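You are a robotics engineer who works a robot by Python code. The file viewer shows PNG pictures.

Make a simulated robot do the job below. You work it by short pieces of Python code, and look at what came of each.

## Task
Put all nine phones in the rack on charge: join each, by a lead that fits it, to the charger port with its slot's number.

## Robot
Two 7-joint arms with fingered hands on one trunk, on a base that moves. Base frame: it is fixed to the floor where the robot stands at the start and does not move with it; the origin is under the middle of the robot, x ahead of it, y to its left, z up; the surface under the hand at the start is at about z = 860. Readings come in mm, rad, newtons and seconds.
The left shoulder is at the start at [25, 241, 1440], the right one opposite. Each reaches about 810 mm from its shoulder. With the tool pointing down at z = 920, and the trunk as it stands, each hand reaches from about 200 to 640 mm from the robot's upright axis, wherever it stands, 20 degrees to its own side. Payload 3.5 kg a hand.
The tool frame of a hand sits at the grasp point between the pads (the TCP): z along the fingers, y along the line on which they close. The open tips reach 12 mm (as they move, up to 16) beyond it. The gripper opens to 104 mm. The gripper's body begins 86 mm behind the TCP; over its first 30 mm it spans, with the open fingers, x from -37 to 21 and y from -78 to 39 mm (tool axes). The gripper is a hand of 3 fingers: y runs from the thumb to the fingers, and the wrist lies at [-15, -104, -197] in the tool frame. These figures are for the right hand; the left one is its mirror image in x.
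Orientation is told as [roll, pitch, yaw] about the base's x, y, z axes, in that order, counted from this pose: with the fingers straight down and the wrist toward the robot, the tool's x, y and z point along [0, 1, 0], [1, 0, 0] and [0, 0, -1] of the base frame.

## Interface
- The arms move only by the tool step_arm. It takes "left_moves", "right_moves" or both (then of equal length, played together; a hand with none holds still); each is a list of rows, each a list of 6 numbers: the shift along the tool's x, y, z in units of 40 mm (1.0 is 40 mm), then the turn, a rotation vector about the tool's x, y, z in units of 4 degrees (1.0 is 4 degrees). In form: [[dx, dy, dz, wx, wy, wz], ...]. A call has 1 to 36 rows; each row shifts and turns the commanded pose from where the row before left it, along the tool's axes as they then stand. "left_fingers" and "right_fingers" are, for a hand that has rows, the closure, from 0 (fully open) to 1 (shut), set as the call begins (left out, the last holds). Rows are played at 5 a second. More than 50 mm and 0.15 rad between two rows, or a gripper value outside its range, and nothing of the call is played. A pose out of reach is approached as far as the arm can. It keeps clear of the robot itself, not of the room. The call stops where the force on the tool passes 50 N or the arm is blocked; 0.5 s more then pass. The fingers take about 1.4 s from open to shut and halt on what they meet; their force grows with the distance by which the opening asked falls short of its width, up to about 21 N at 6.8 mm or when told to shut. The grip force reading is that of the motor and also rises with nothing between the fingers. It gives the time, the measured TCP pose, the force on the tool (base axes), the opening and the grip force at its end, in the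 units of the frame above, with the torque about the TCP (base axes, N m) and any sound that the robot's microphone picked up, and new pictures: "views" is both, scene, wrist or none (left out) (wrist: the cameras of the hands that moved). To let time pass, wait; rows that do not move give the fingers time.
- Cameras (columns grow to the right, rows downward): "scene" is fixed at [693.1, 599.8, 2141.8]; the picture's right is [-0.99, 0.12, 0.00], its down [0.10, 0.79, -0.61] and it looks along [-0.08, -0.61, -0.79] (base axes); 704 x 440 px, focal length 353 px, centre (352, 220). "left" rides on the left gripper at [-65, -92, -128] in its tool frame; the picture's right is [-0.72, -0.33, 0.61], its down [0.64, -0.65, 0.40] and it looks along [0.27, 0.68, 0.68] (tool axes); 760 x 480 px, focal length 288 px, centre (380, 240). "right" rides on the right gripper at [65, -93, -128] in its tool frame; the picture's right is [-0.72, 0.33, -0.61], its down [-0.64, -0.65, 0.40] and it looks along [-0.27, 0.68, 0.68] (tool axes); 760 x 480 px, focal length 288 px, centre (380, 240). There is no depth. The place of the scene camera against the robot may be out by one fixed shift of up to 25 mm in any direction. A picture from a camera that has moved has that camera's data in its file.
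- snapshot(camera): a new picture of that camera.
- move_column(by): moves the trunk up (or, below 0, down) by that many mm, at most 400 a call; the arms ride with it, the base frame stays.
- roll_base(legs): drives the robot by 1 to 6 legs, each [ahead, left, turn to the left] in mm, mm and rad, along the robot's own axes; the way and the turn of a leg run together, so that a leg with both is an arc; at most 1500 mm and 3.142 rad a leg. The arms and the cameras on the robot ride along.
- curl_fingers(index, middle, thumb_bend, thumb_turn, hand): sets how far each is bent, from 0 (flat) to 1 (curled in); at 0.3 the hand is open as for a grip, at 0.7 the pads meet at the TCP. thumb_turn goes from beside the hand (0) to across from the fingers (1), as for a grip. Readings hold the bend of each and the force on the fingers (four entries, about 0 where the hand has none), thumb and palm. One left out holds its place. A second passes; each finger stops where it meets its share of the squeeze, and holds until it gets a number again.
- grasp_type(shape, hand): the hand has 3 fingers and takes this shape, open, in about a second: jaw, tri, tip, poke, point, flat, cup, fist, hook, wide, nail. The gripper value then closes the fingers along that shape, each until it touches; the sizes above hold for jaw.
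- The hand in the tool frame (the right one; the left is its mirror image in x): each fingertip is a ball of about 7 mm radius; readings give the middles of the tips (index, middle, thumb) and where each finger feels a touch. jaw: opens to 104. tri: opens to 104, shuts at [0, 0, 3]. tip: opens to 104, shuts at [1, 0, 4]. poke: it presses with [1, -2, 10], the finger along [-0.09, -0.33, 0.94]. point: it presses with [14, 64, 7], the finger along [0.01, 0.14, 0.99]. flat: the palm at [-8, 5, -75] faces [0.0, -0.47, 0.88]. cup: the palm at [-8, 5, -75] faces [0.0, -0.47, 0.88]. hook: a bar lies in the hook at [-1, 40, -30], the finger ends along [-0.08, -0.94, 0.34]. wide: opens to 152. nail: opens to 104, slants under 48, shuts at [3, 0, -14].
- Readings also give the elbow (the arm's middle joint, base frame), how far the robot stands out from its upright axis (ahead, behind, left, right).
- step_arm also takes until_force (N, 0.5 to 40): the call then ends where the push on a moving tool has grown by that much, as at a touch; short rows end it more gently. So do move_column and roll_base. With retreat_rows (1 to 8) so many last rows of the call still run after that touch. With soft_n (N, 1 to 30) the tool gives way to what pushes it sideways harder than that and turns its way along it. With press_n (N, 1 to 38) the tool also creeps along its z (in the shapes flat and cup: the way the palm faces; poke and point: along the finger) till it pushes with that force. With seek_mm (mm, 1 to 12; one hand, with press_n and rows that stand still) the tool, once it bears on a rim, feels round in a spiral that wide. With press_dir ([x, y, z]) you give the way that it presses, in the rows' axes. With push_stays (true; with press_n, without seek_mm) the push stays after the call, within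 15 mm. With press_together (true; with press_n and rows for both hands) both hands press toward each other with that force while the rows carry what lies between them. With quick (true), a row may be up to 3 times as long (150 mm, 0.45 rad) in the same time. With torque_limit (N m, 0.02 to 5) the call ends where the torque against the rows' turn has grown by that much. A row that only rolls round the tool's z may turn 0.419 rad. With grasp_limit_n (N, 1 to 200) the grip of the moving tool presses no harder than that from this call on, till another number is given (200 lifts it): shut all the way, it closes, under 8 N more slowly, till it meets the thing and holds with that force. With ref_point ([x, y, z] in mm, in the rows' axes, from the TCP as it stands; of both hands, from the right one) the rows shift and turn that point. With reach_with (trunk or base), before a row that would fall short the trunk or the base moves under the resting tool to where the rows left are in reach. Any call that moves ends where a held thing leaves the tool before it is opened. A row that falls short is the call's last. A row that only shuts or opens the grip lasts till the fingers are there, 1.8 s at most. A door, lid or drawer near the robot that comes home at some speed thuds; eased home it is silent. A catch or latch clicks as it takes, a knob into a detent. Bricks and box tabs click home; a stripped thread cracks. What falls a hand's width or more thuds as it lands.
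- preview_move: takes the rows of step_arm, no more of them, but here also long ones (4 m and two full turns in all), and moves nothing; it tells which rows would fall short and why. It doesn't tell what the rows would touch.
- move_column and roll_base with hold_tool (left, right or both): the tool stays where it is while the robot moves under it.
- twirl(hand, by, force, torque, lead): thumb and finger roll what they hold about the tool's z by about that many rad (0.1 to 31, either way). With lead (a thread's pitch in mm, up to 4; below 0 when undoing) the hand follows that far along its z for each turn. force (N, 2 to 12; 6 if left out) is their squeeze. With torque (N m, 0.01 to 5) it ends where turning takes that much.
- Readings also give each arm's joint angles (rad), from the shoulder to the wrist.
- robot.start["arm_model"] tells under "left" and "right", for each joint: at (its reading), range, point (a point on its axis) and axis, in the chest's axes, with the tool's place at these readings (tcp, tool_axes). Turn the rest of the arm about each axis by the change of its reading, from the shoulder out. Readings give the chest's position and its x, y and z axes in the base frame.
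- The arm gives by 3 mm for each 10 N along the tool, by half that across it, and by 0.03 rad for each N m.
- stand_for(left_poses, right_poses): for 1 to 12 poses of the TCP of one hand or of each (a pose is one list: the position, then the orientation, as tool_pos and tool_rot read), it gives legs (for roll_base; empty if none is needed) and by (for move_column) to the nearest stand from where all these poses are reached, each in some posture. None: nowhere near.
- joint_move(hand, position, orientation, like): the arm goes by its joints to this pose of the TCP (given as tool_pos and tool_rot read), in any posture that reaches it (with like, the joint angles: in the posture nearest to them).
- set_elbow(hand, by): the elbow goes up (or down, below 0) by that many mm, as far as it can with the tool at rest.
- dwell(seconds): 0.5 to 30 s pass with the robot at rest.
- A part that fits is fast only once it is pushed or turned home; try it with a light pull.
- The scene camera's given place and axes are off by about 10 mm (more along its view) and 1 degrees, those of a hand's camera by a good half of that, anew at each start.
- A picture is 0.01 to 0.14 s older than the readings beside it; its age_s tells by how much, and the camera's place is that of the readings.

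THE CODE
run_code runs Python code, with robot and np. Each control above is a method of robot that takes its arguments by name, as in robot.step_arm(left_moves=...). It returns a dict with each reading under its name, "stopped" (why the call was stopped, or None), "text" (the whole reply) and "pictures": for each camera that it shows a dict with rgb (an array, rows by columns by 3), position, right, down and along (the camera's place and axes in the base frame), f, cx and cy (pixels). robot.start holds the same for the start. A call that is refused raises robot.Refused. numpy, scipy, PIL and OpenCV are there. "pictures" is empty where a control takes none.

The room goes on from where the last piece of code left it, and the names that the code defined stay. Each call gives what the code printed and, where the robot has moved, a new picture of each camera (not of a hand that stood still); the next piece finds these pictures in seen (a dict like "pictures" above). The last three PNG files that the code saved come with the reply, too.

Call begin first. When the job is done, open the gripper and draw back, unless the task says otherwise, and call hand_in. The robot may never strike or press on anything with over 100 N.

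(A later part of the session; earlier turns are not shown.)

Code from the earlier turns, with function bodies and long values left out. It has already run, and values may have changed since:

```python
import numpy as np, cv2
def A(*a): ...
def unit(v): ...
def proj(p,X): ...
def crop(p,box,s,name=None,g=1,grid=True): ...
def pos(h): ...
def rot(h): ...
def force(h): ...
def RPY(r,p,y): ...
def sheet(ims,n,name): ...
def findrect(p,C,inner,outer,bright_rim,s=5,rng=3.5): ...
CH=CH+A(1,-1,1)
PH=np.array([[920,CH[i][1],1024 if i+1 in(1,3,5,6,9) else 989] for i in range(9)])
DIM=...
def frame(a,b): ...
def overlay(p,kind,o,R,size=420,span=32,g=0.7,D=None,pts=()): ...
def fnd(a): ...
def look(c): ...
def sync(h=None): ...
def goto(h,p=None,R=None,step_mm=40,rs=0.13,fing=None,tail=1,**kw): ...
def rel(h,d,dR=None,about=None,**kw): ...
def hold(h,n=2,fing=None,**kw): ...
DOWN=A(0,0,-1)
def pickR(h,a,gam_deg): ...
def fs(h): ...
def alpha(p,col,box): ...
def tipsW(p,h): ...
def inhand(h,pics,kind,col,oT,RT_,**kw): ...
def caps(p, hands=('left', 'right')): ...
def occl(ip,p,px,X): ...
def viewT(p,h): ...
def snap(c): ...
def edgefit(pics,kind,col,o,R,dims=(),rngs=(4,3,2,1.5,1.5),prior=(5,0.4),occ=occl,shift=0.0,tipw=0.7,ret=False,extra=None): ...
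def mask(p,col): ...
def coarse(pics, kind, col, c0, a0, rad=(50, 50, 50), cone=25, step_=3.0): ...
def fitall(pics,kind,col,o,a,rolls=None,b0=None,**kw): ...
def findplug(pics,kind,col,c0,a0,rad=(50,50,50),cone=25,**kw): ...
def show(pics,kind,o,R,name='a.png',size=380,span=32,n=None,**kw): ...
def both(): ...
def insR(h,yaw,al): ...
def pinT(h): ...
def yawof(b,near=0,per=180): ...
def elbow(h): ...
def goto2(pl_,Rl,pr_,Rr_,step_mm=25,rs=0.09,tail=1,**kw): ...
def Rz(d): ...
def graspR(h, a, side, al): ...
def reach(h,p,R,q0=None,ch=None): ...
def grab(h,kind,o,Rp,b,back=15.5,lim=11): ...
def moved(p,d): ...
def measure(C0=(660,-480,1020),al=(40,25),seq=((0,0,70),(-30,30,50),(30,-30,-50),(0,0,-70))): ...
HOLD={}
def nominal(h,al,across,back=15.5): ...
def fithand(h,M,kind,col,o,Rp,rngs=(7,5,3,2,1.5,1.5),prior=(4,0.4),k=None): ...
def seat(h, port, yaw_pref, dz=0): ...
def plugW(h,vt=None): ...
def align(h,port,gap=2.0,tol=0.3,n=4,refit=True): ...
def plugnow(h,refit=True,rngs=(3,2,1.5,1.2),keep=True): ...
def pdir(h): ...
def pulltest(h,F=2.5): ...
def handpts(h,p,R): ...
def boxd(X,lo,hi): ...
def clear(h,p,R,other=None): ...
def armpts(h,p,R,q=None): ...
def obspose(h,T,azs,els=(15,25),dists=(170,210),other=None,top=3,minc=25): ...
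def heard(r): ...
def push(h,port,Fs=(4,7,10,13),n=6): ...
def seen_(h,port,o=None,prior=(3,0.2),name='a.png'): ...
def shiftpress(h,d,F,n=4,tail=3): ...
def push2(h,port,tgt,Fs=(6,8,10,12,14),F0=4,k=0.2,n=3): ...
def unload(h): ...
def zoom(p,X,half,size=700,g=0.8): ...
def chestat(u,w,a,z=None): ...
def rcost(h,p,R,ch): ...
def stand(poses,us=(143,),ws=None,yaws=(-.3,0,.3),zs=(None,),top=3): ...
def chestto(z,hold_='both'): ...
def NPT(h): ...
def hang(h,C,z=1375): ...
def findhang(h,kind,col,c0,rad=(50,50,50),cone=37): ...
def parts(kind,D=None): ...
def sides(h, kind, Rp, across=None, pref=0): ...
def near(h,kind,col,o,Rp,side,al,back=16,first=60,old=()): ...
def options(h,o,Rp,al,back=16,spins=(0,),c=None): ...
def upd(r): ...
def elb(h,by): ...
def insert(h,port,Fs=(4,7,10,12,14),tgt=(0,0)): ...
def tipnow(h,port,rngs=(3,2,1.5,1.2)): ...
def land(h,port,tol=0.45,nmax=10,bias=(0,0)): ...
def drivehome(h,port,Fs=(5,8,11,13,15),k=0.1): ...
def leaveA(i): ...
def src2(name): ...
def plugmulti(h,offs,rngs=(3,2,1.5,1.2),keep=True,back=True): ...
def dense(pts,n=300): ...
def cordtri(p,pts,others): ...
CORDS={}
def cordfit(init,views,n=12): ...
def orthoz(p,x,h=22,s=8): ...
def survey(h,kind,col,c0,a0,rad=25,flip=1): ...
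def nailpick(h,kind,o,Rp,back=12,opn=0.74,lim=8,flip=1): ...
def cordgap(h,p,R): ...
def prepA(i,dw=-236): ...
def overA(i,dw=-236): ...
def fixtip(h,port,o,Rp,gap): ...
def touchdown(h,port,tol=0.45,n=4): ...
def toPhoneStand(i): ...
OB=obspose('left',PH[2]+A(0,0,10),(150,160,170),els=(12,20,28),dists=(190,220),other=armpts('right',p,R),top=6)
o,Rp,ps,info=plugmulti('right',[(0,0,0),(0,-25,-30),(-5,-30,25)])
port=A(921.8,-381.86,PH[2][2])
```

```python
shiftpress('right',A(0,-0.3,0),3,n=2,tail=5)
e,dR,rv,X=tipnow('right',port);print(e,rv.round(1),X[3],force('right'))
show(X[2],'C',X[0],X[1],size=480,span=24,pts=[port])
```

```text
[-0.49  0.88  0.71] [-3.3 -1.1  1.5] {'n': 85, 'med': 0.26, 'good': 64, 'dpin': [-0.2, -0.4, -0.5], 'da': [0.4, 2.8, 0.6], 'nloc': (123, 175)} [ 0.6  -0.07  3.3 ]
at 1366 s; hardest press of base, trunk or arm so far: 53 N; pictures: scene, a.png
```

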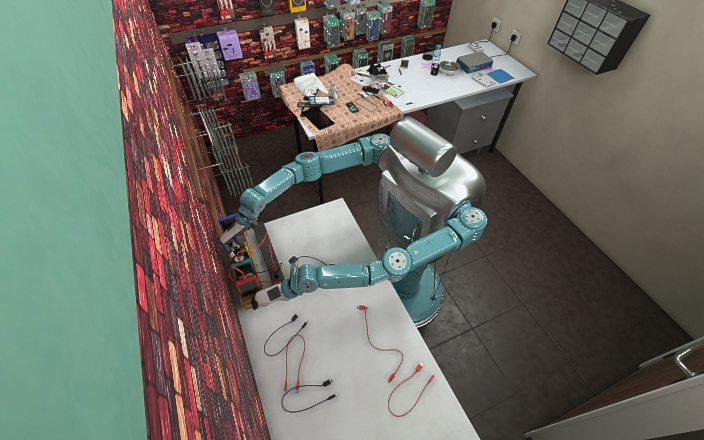

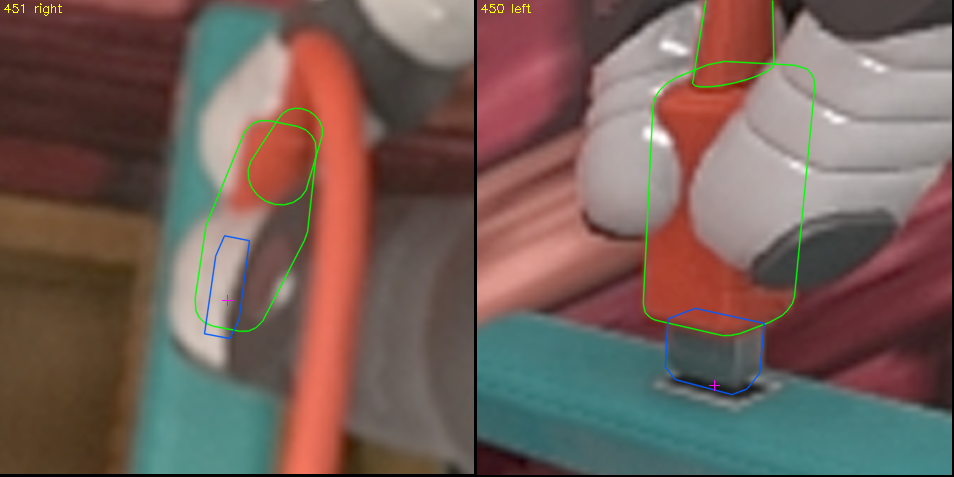

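```python
o,Rp,ps,info=plugmulti('right',[(0,0,0),(0,-25,-35),(-10,-35,35)]);print(o+6.6*Rp[:,0]-port,Rp[:,0],Rp[:,1],info);fs('right')
sheet([overlay(p,'C',o,Rp,size=450,span=14,pts=[port]) for p in ps]+[zoom(p,port+A(0,0,2),14,450) for p in ps],3,'a.png')
```

```text
[ 0.98 -0.35  0.01] [ 0.    0.01 -1.  ] [ 1.   -0.01  0.  ] {'n': 220, 'med': 0.21, 'good': 161, 'dpin': [-0.2, 1.0, 0.5], 'da': [-1.6, -2.5, -1.3], 'nloc': [182, 158, 225]}
right w 0.2 gf 8.1 ff [10.2, 0.0, 0.1, 0.1, 10.2, 0.0] tips [[2.9, 2.4, 3.3], [-9.7, -1.3, -58.5], [-1.9, -12.4, 2.7]] touch ['right_touch: [[2.7, 2.4, 4.4], -, [-1.7, -9.6, 2.1]]'] F [0.3 0.3 2.8]
at 1370 s; hardest press of base, trunk or arm so far: 53 N; pictures: scene, a.png
```

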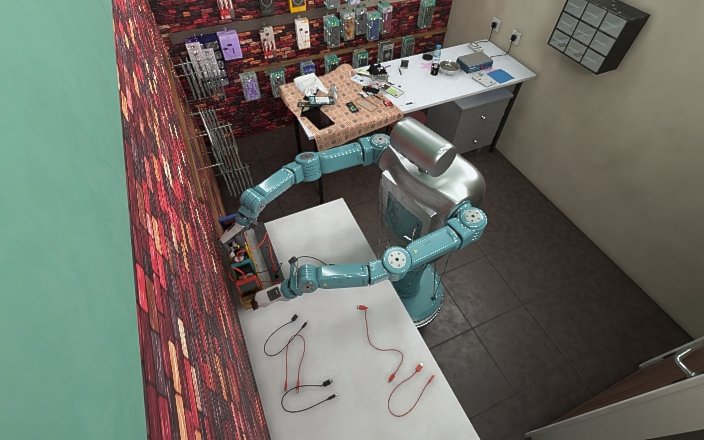

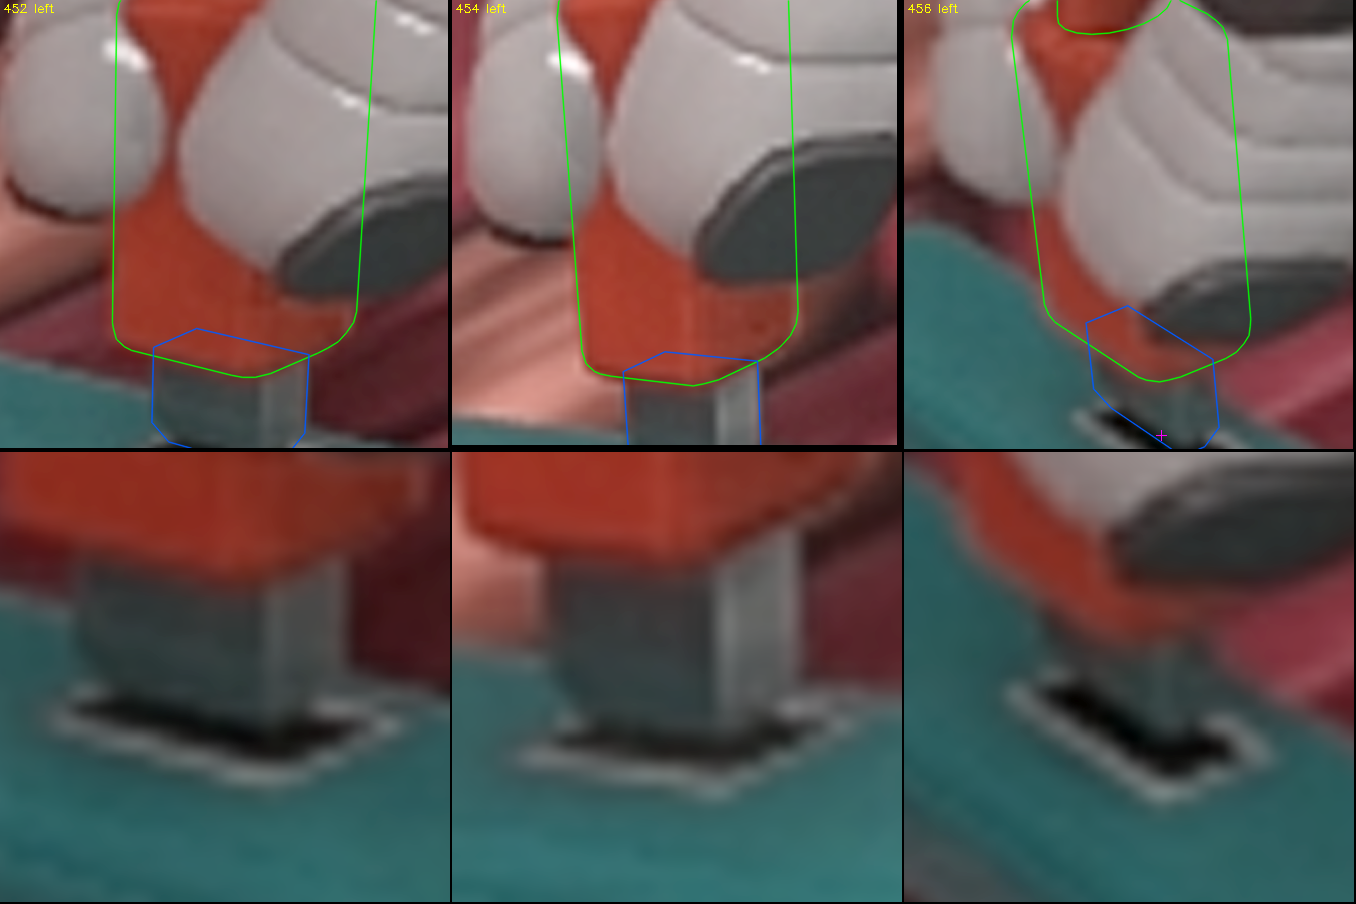

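```python
code='''
def tipm(h,port,offs):
    o,Rp,ps,info=plugmulti(h,offs);e=o+DIM[HOLD[h]['kind']]['l']*Rp[:,0]-port
    print('tip',e,'axis',Rp[:2,0],'b',Rp[:2,1],'good',info['good'],'/',info['n'],'dpin',info['dpin'],'F',force(h).round(1));return e,o,Rp,ps
def down(h,d,z):
    rel(h,A(d[0],d[1],0),tail=2)
    rel(h,A(0,0,-z-3.0),step_mm=0.8,tail=0,until_force=2,quiet=True);hold(h,4,press_n=2.5,press_dir=pdir(h))
'''
open('lib38.py','w').write(code);exec(code)
OFF=[(0,0,0),(0,-25,-35),(-10,-35,35)]
rel('right',(0,0,2.4),tail=2);rel('right',(-1.0,0.4,0),tail=2)
e,o,Rp,ps=tipm('right',port,OFF)
down('right',-e,e[2]);e,o,Rp,ps=tipm('right',port,OFF)
sheet([zoom(p,port+A(0,0,2),16,450) for p in ps],3,'a.png')
```

```text
tip [0.3  0.56 0.76] axis [0.02 0.03] b [ 1.   -0.01] good 166 / 235 dpin [-0.1, 0.1, 0.3] F [ 0.8  0.5 -0.4]
tip [ 0.11  0.63 -0.27] axis [0.01 0.08] b [ 1.   -0.01] good 187 / 246 dpin [0.2, 0.2, -0.1] F [ 0.6 -0.6  2.3]
at 1384 s; hardest press of base, trunk or arm so far: 53 N; pictures: scene, a.png
```

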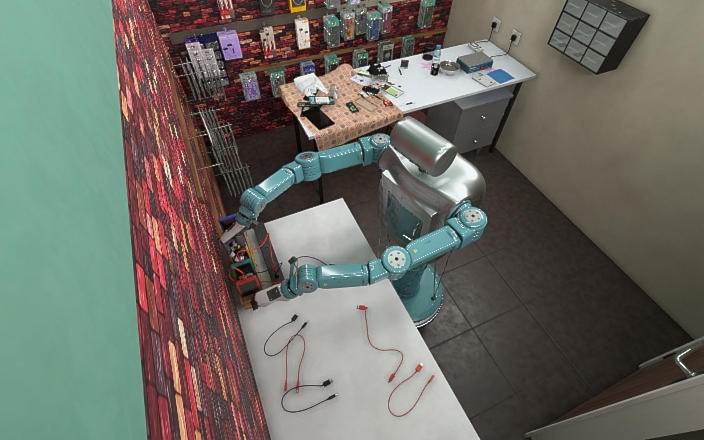

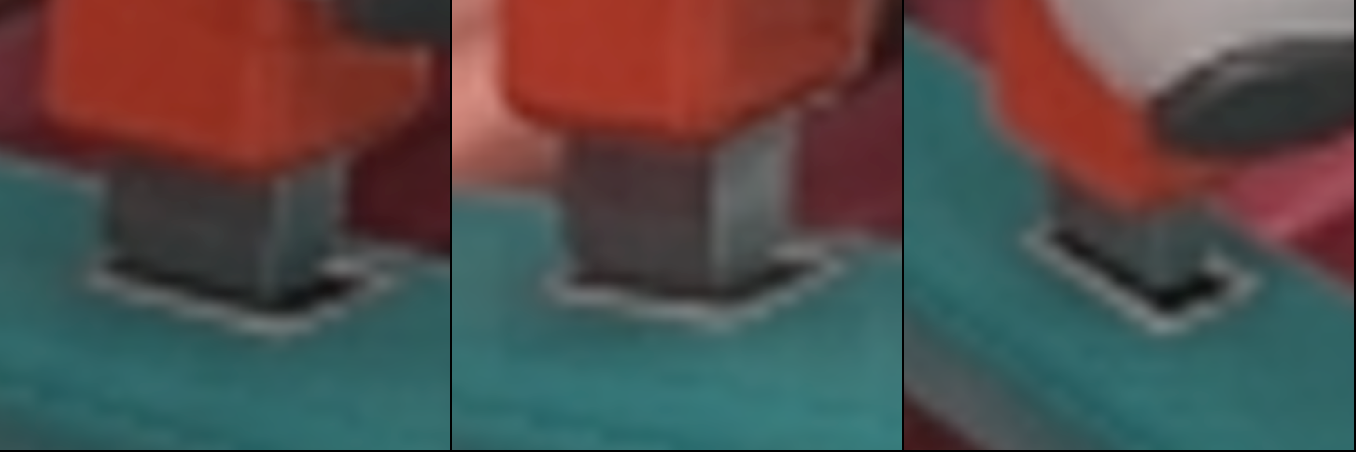

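```python
shiftpress('right',A(0,0.9,0),2.5,n=3,tail=2);shiftpress('right',A(0,-0.1,0),5,n=2,tail=4)
e,o,Rp,ps=tipm('right',port,OFF)
sheet([zoom(p,port+A(0,0,2),16,450) for p in ps],3,'a.png')
```

```text
tip [-0.32  0.86 -0.43] axis [0.03 0.02] b [ 1.   -0.01] good 175 / 227 dpin [0.4, -0.6, -0.5] F [-0.1 -0.2  4.5]
at 1391 s; hardest press of base, trunk or arm so far: 53 N; pictures: scene, a.png
```

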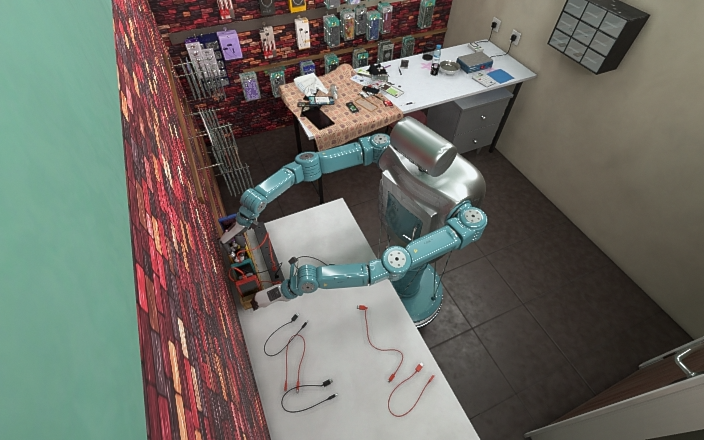

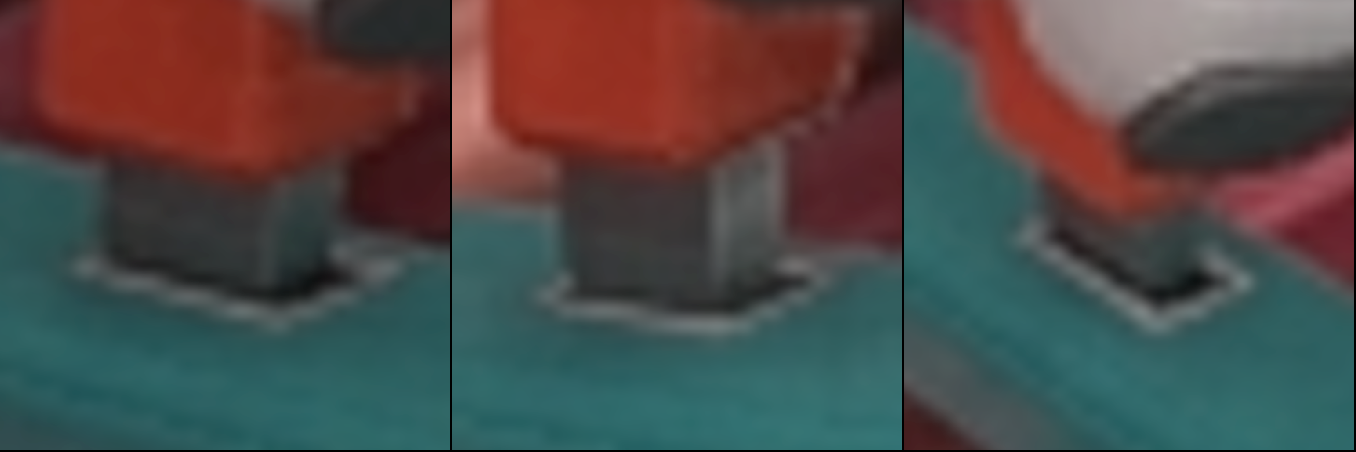

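```python
shiftpress('right',A(0,-0.45,0),8,n=3,tail=4)
e,o,Rp,ps=tipm('right',port,OFF);fs('right')
sheet([zoom(p,port+A(0,0,6),24,450) for p in ps],3,'a.png')
```

```text
tip [-0.38  0.66 -1.88] axis [0.   0.06] b [ 1.   -0.02] good 158 / 216 dpin [-0.1, 0.6, -0.2] F [-0.4  0.2  7. ]
right w 0.2 gf 8.0 ff [10.8, 0.1, 0.0, 0.1, 10.9, 0.1] tips [[2.9, 2.4, 3.3], [-9.7, -1.3, -58.5], [-2.4, -12.3, 3.1]] touch ['right_touch: [[1.7, 1.2, 4.1], -, [-0.9, -9.5, 2.5]]'] F [-0.4  0.2  7. ]
at 1398 s; hardest press of base, trunk or arm so far: 53 N; pictures: scene, a.png
```

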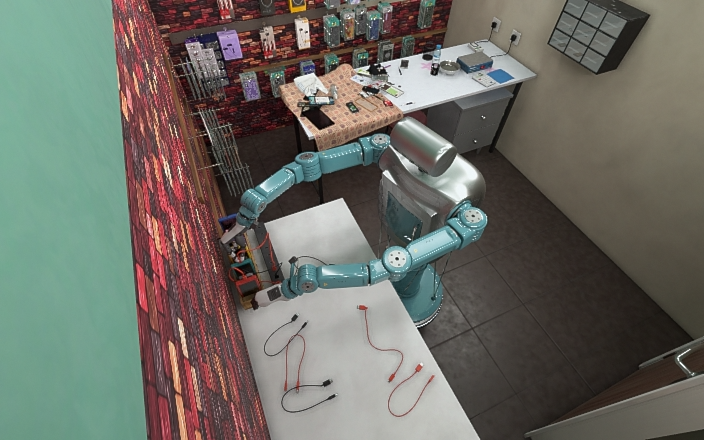

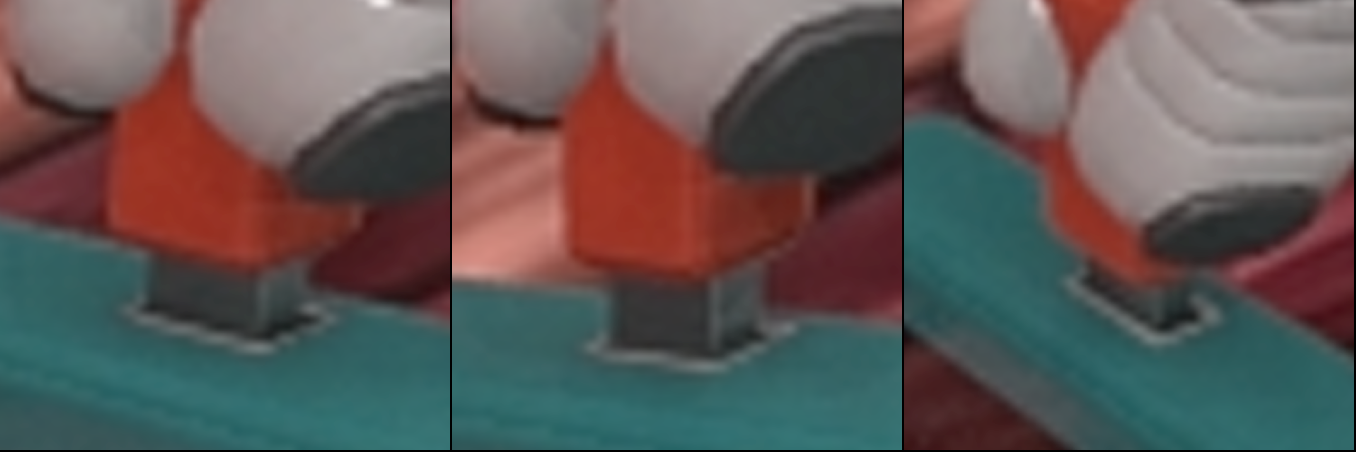

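```python
code='''
def home(h,Fs=(11,13,15),d0=(0,0),k=0.1,F0=8):
    zh=rot(h)[:,2].copy();zh[2]=0;zh=unit(zh);d=A(*d0,0)
    for F in Fs:
        r=shiftpress(h,d-k*(F-F0)*zh,F,n=3,tail=3);F0=F;f=force(h);d=np.clip(A(f[0],f[1],0)*0.15,-.4,.4)
        print('push',F,'F',f.round(1),'pos',pos(h).round(1),r['stopped'])
        if heard(r):hold(h,3,press_n=9,press_dir=pdir(h));return True
        if r['stopped']:break
    return False
def seated(kind,col,port,pics,b=A(1,0,0)):
    o1,R1,info=edgefit(pics,kind,col,port,frame(DOWN,b),prior=(2,0.1),rngs=(4,3,2,1.5,1.2),tipw=0);print('seated',(o1-port).round(2),R1[:2,0],info)
    show(pics,kind,o1,R1,size=420,span=32,pts=[port]);return o1
def leavePh(i):
    unload('right');hold('right',3,0.76);sync('right')
    for d,s in(((0,-8,26),4),((0,-20,30),6),((-15,-35,30),8)):
        r=rel('right',d,step_mm=s,until_force=3)
        if r['stopped']:return False
    return True
'''
open('lib39.py','w').write(code);exec(code)
ok=home('right',d0=(0,0.8));print(ok);fs('right');a,b=both();sheet([zoom(a,port+A(0,0,8),30,500),zoom(b,port+A(0,0,8),30,500)],2,'a.png')
```

```text
push 11 F [-0.1 -1.2 10.6] pos [ 925.1 -384.6 1042.1] None
SOUND ['heard: snap']
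push 13 F [ 0.6  1.  11.6] pos [ 924.8 -383.7 1038.1] None
True
right w 0.2 gf 7.8 ff [11.8, 0.0, 0.0, 0.1, 11.0, 0.1] tips [[2.9, 2.4, 3.3], [-9.7, -1.3, -58.5], [-0.8, -12.6, 2.9]] touch ['right_touch: [[1.8, 1.7, 4.4], -, [-1.2, -9.8, 2.3]]'] F [0.7 0.3 9.1]
at 1402 s; hardest press of base, trunk or arm so far: 53 N; pictures: scene, right, a.png
```

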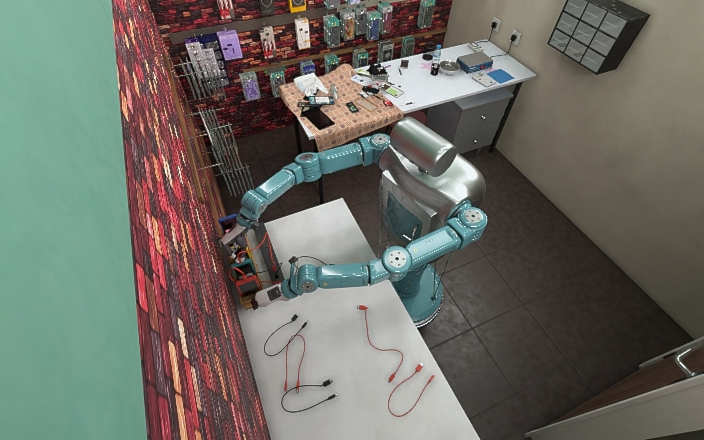

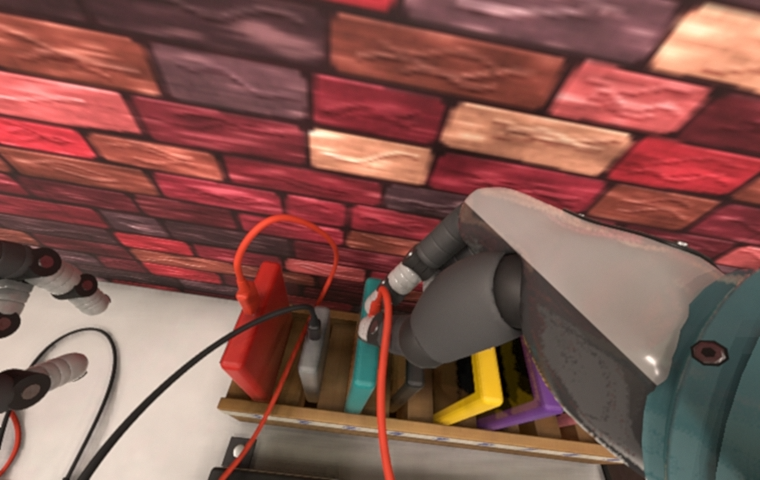

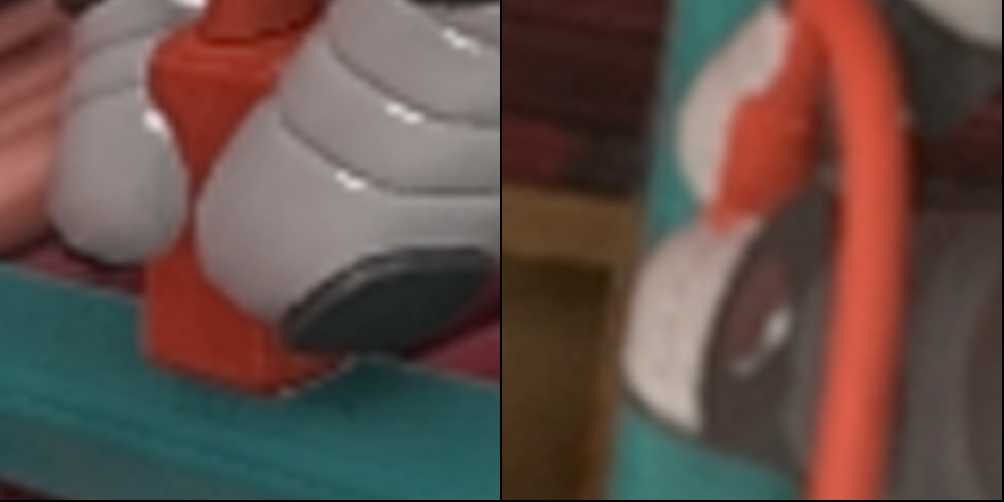

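```python
unload('right');hold('right',3,0.76);sync('right')
for d,s in(((0,-28,10),4),((0,-25,20),6),((-10,-30,30),8)):
    r=rel('right',d,step_mm=s,until_force=3);print(force('right'))
    if r['stopped']:break
a,b=both();P3=[a,b];seated('C','red',port,[a,b])
rel('left',(-20,50,20),step_mm=12,until_force=3);goto('left',(790,-130,1010),RPY(-20,-25,0),step_mm=15,tail=3);P3.append(look('left'))
goto('right',(860,-540,1110),RPY(25,-10,10),step_mm=15,tail=0)
goto('right',(790,-560,1020),RPY(30,-15,20),step_mm=15,tail=3);P3.append(look('right'))
sheet([p['rgb'] for p in P3],2,'b.png')
```

```text
[-0.62 -0.34 -0.1 ]
[ 0.44  0.08 -0.5 ]
[ 1.12 -0.43  0.  ]
seated [ 0.71 -0.02 -0.25] [-0. -0.] {'n': 150, 'med': 0.11, 'good': 147}
at 1423 s; hardest press of base, trunk or arm so far: 53 N; pictures: scene, right, left, a.png, b.png
```

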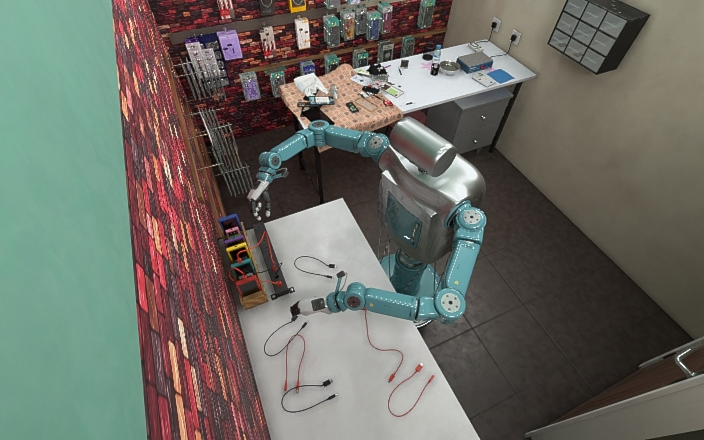

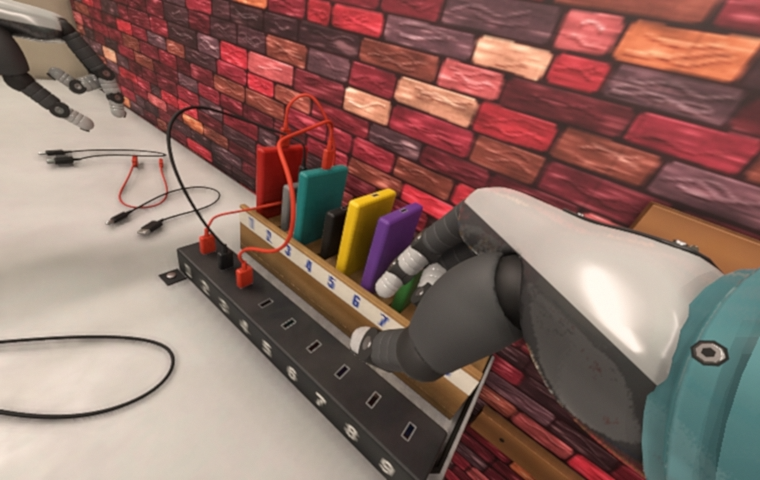

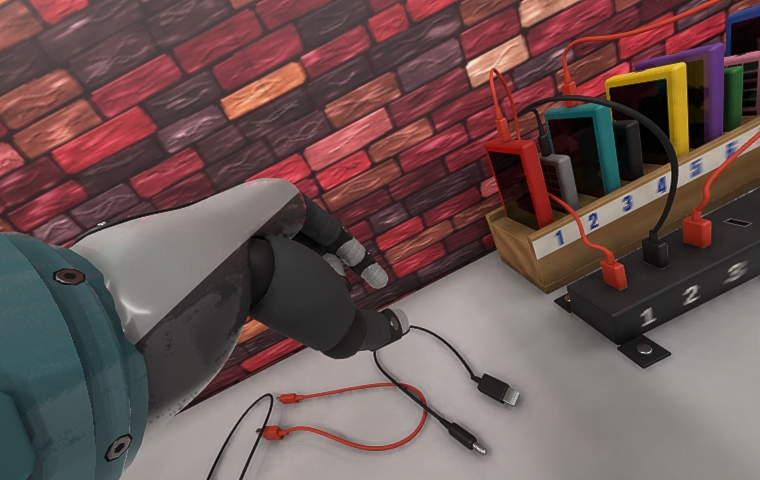

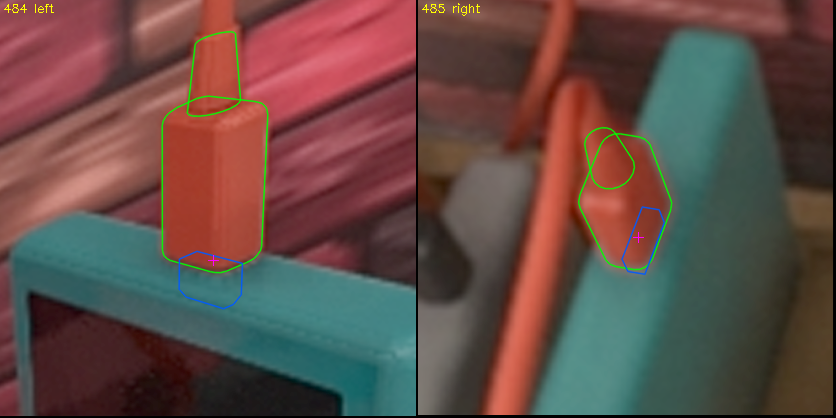

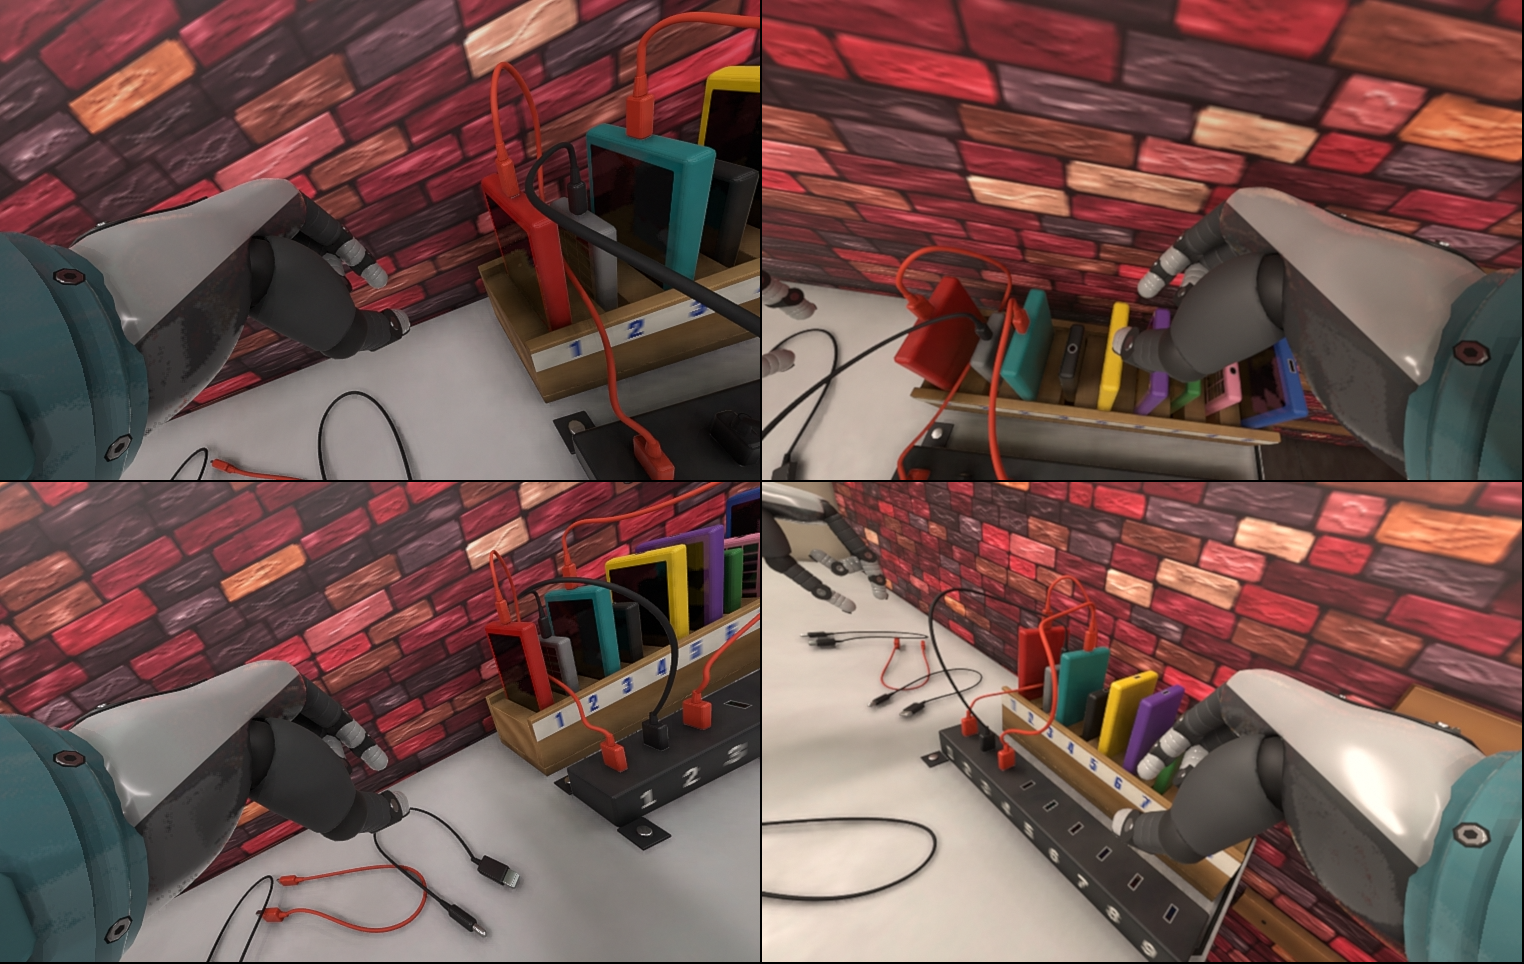

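```python
goto('right',(700,-560,1020),RPY(25,-35,5),step_mm=20,tail=3);P3.append(look('right'))
goto('left',(720,-240,1040),RPY(-20,-30,-5),step_mm=20,tail=3);P3.append(look('left'))
sheet([crop(P3[-2],(200,80,440,340),3),crop(P3[-1],(440,0,760,280),2.4)],2,'a.png')
```

```text
at 1427 s; hardest press of base, trunk or arm so far: 53 N; pictures: scene, right, left, a.png
```

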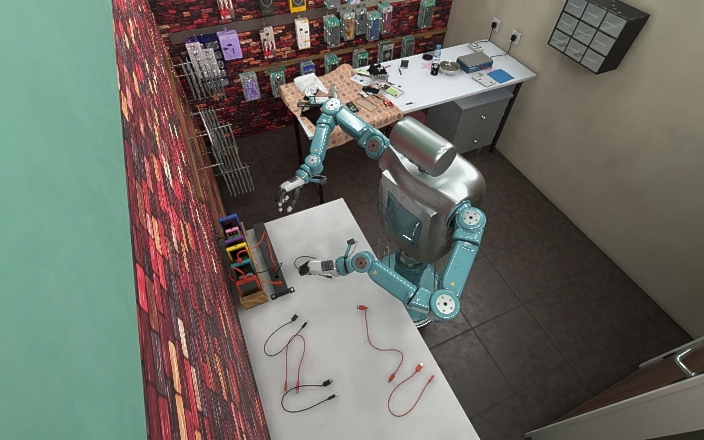

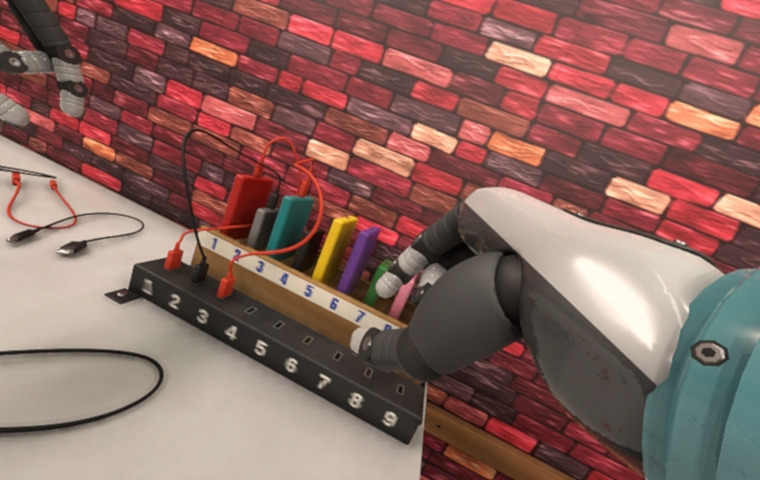

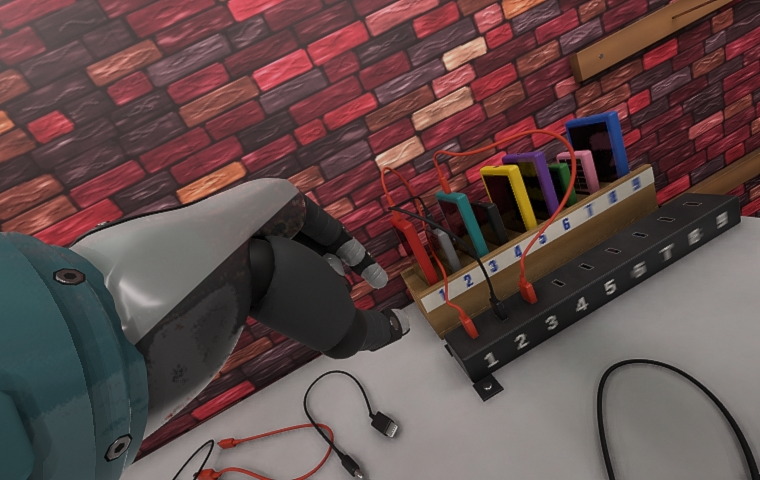

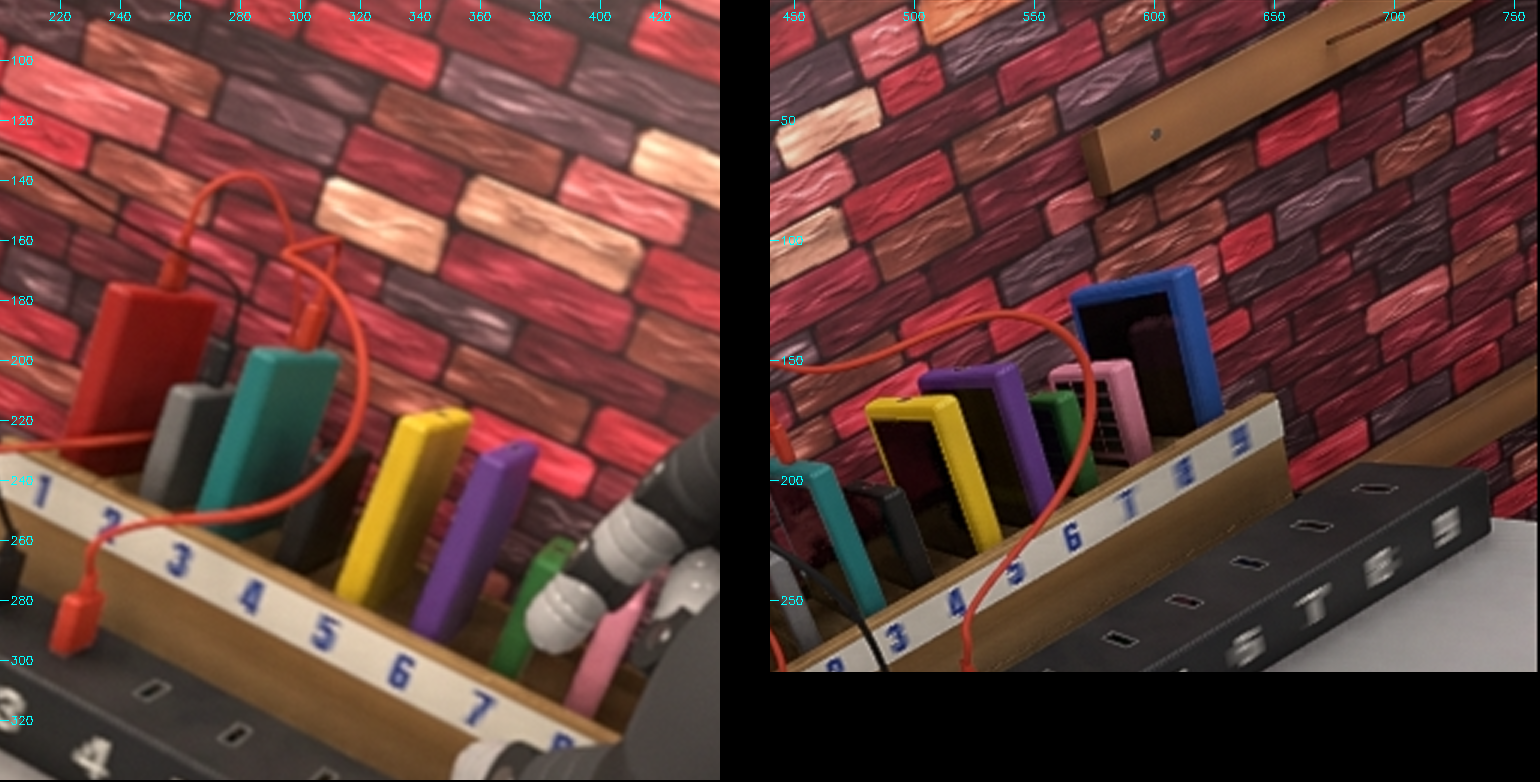

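```python
c3=cordfit([CH[2]+A(0,0,33),(805,-400,965),(775,-450,1010),(790,-440,1060),(860,-400,1068),(912,-384,1075),PH[2]+A(0,0,33)],
 [(P3[-2],[(230,262),(243,254),(273,251),(300,243),(316,226),(321,203),(314,178),(297,165),(312,160)]),(P3[-1],[(522,262),(535,240),(556,212),(571,183),(572,152),(558,137),(535,131),(500,140),(465,153),(440,151)]),(P3[3],[(243,254),(270,251),(290,235),(293,200),(285,165),(280,142),(300,128),(328,122)]),(P3[2],[(707,190),(730,160),(755,138),(700,12),(640,35),(590,38),(568,50)])],n=14)
print(c3.round());CORDS[3]=c3
```

```text
cord len 344.0 cost 25.7
[[ 817. -382.  930.]
 [ 810. -390.  954.]
 [ 808. -411.  970.]
 [ 805. -434.  982.]
 [ 804. -453. 1000.]
 [ 802. -465. 1022.]
 [ 805. -461. 1047.]
 [ 810. -443. 1065.]
 [ 819. -422. 1074.]
 [ 834. -402. 1065.]
 [ 857. -391. 1068.]
 [ 882. -385. 1075.]
 [ 906. -383. 1080.]
 [ 922. -382. 1056.]]
at 1427 s; hardest press of base, trunk or arm so far: 53 N; pictures: none, as the robot has not moved
```

```python
goto('left',(700,-140,1060),RPY(-25,-30,-15),step_mm=25,tail=0)
hold('right',5,1.0,grasp_limit_n=4);Rr=RPY(0,-48,0)
print(reach('right',(828,-510,1000),Rr),reach('right',(828,-365,1000),Rr),cordgap('right',A(828,-510,1000),Rr),cordgap('right',A(828,-365,1000),Rr))
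goto('right',(790,-540,1010),Rr,step_mm=20,tail=0);goto('right',(828,-505,1000),Rr,step_mm=15,tail=1);SS=[]
for w_ in(-440,-400,-368):
    r=goto('right',(828,w_,1000),Rr,step_mm=6,tail=1,until_force=2);SS.append(snap('left'));print(force('right'))
    if r['stopped']:break
sheet([zoom(s,A(830,-380,1010),110,460) for s in SS],3,'a.png')
```

```text
{'e': 0.0, 'mg': 0.54, 'j': 3, 'q': array([ 1.07,  0.95, -1.16,  1.97, -0.29, -1.17,  1.52]), 'el': array([ 477., -770., 1062.]), 'wr': array([ 611., -525., 1054.])} {'e': 0.0, 'mg': 0.62, 'j': 5, 'q': array([ 1.21,  0.51, -1.29,  1.75, -0.33, -1.39,  1.47]), 'el': array([ 532., -648., 1043.]), 'wr': array([ 611., -380., 1054.])} {2: 136, 3: 26} {2: 16, 3: 24}
[1.34 0.65 0.8 ]
[ 0.78 -0.54  1.  ]
[ 0.74  0.41 -0.8 ]
at 1441 s; hardest press of base, trunk or arm so far: 53 N; pictures: scene, right, left, a.png
```

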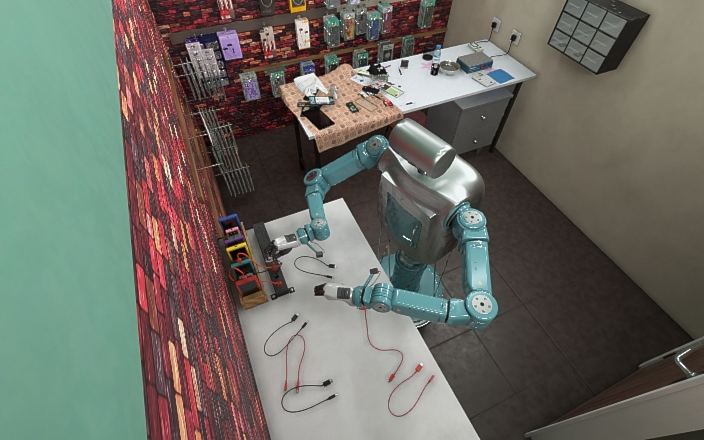

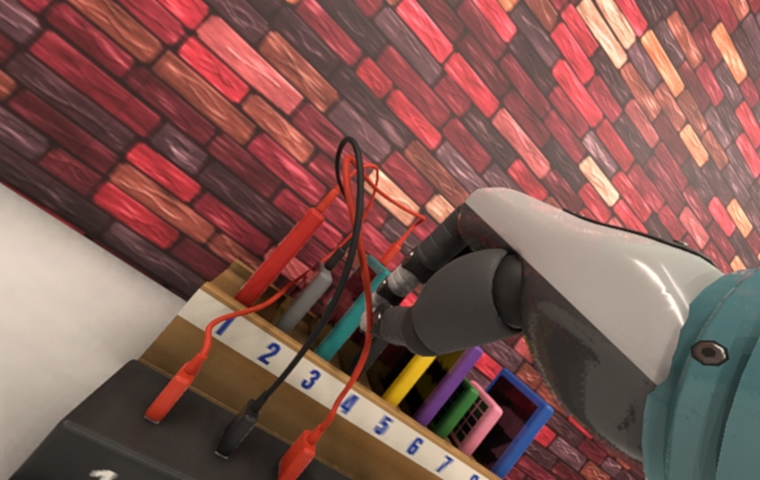

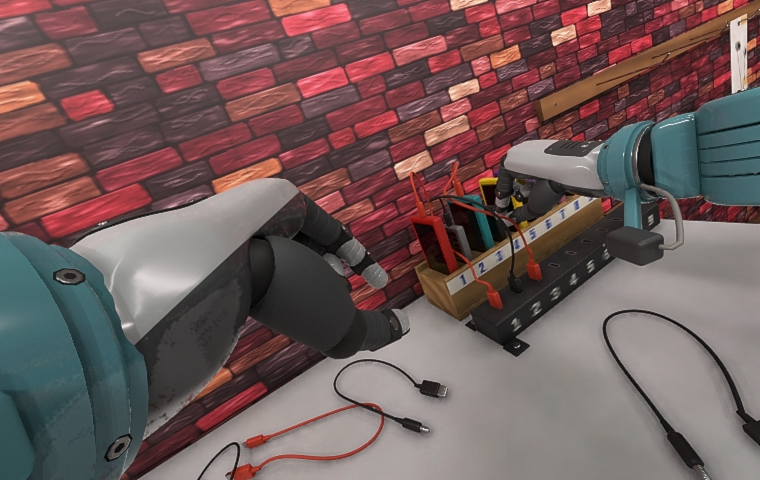

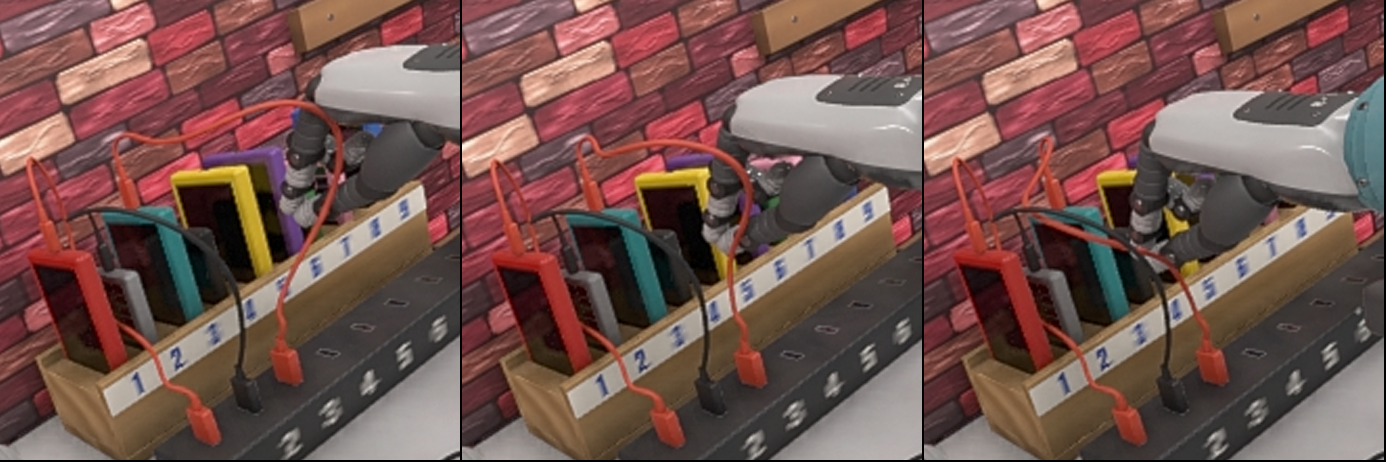

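```python
goto('right',(815,-440,1000),Rr,step_mm=8,tail=0);goto('right',(740,-520,1020),RPY(20,-35,10),step_mm=20,tail=3);hold('right',3,0.72);a,b=both();P4=[a,b]
goto('right',(830,-540,1060),RPY(35,-10,25),step_mm=20,tail=3);P4.append(look('right'))
sheet([zoom(p,A(850,-350,1000),120,500) for p in P4],3,'a.png');print([proj(p,A(850,-350,1000)).round() for p in P4])
```

```text
[array([482., 220.]), array([259., 210.]), array([259., 235.])]
at 1451 s; hardest press of base, trunk or arm so far: 53 N; pictures: scene, right, a.png
```

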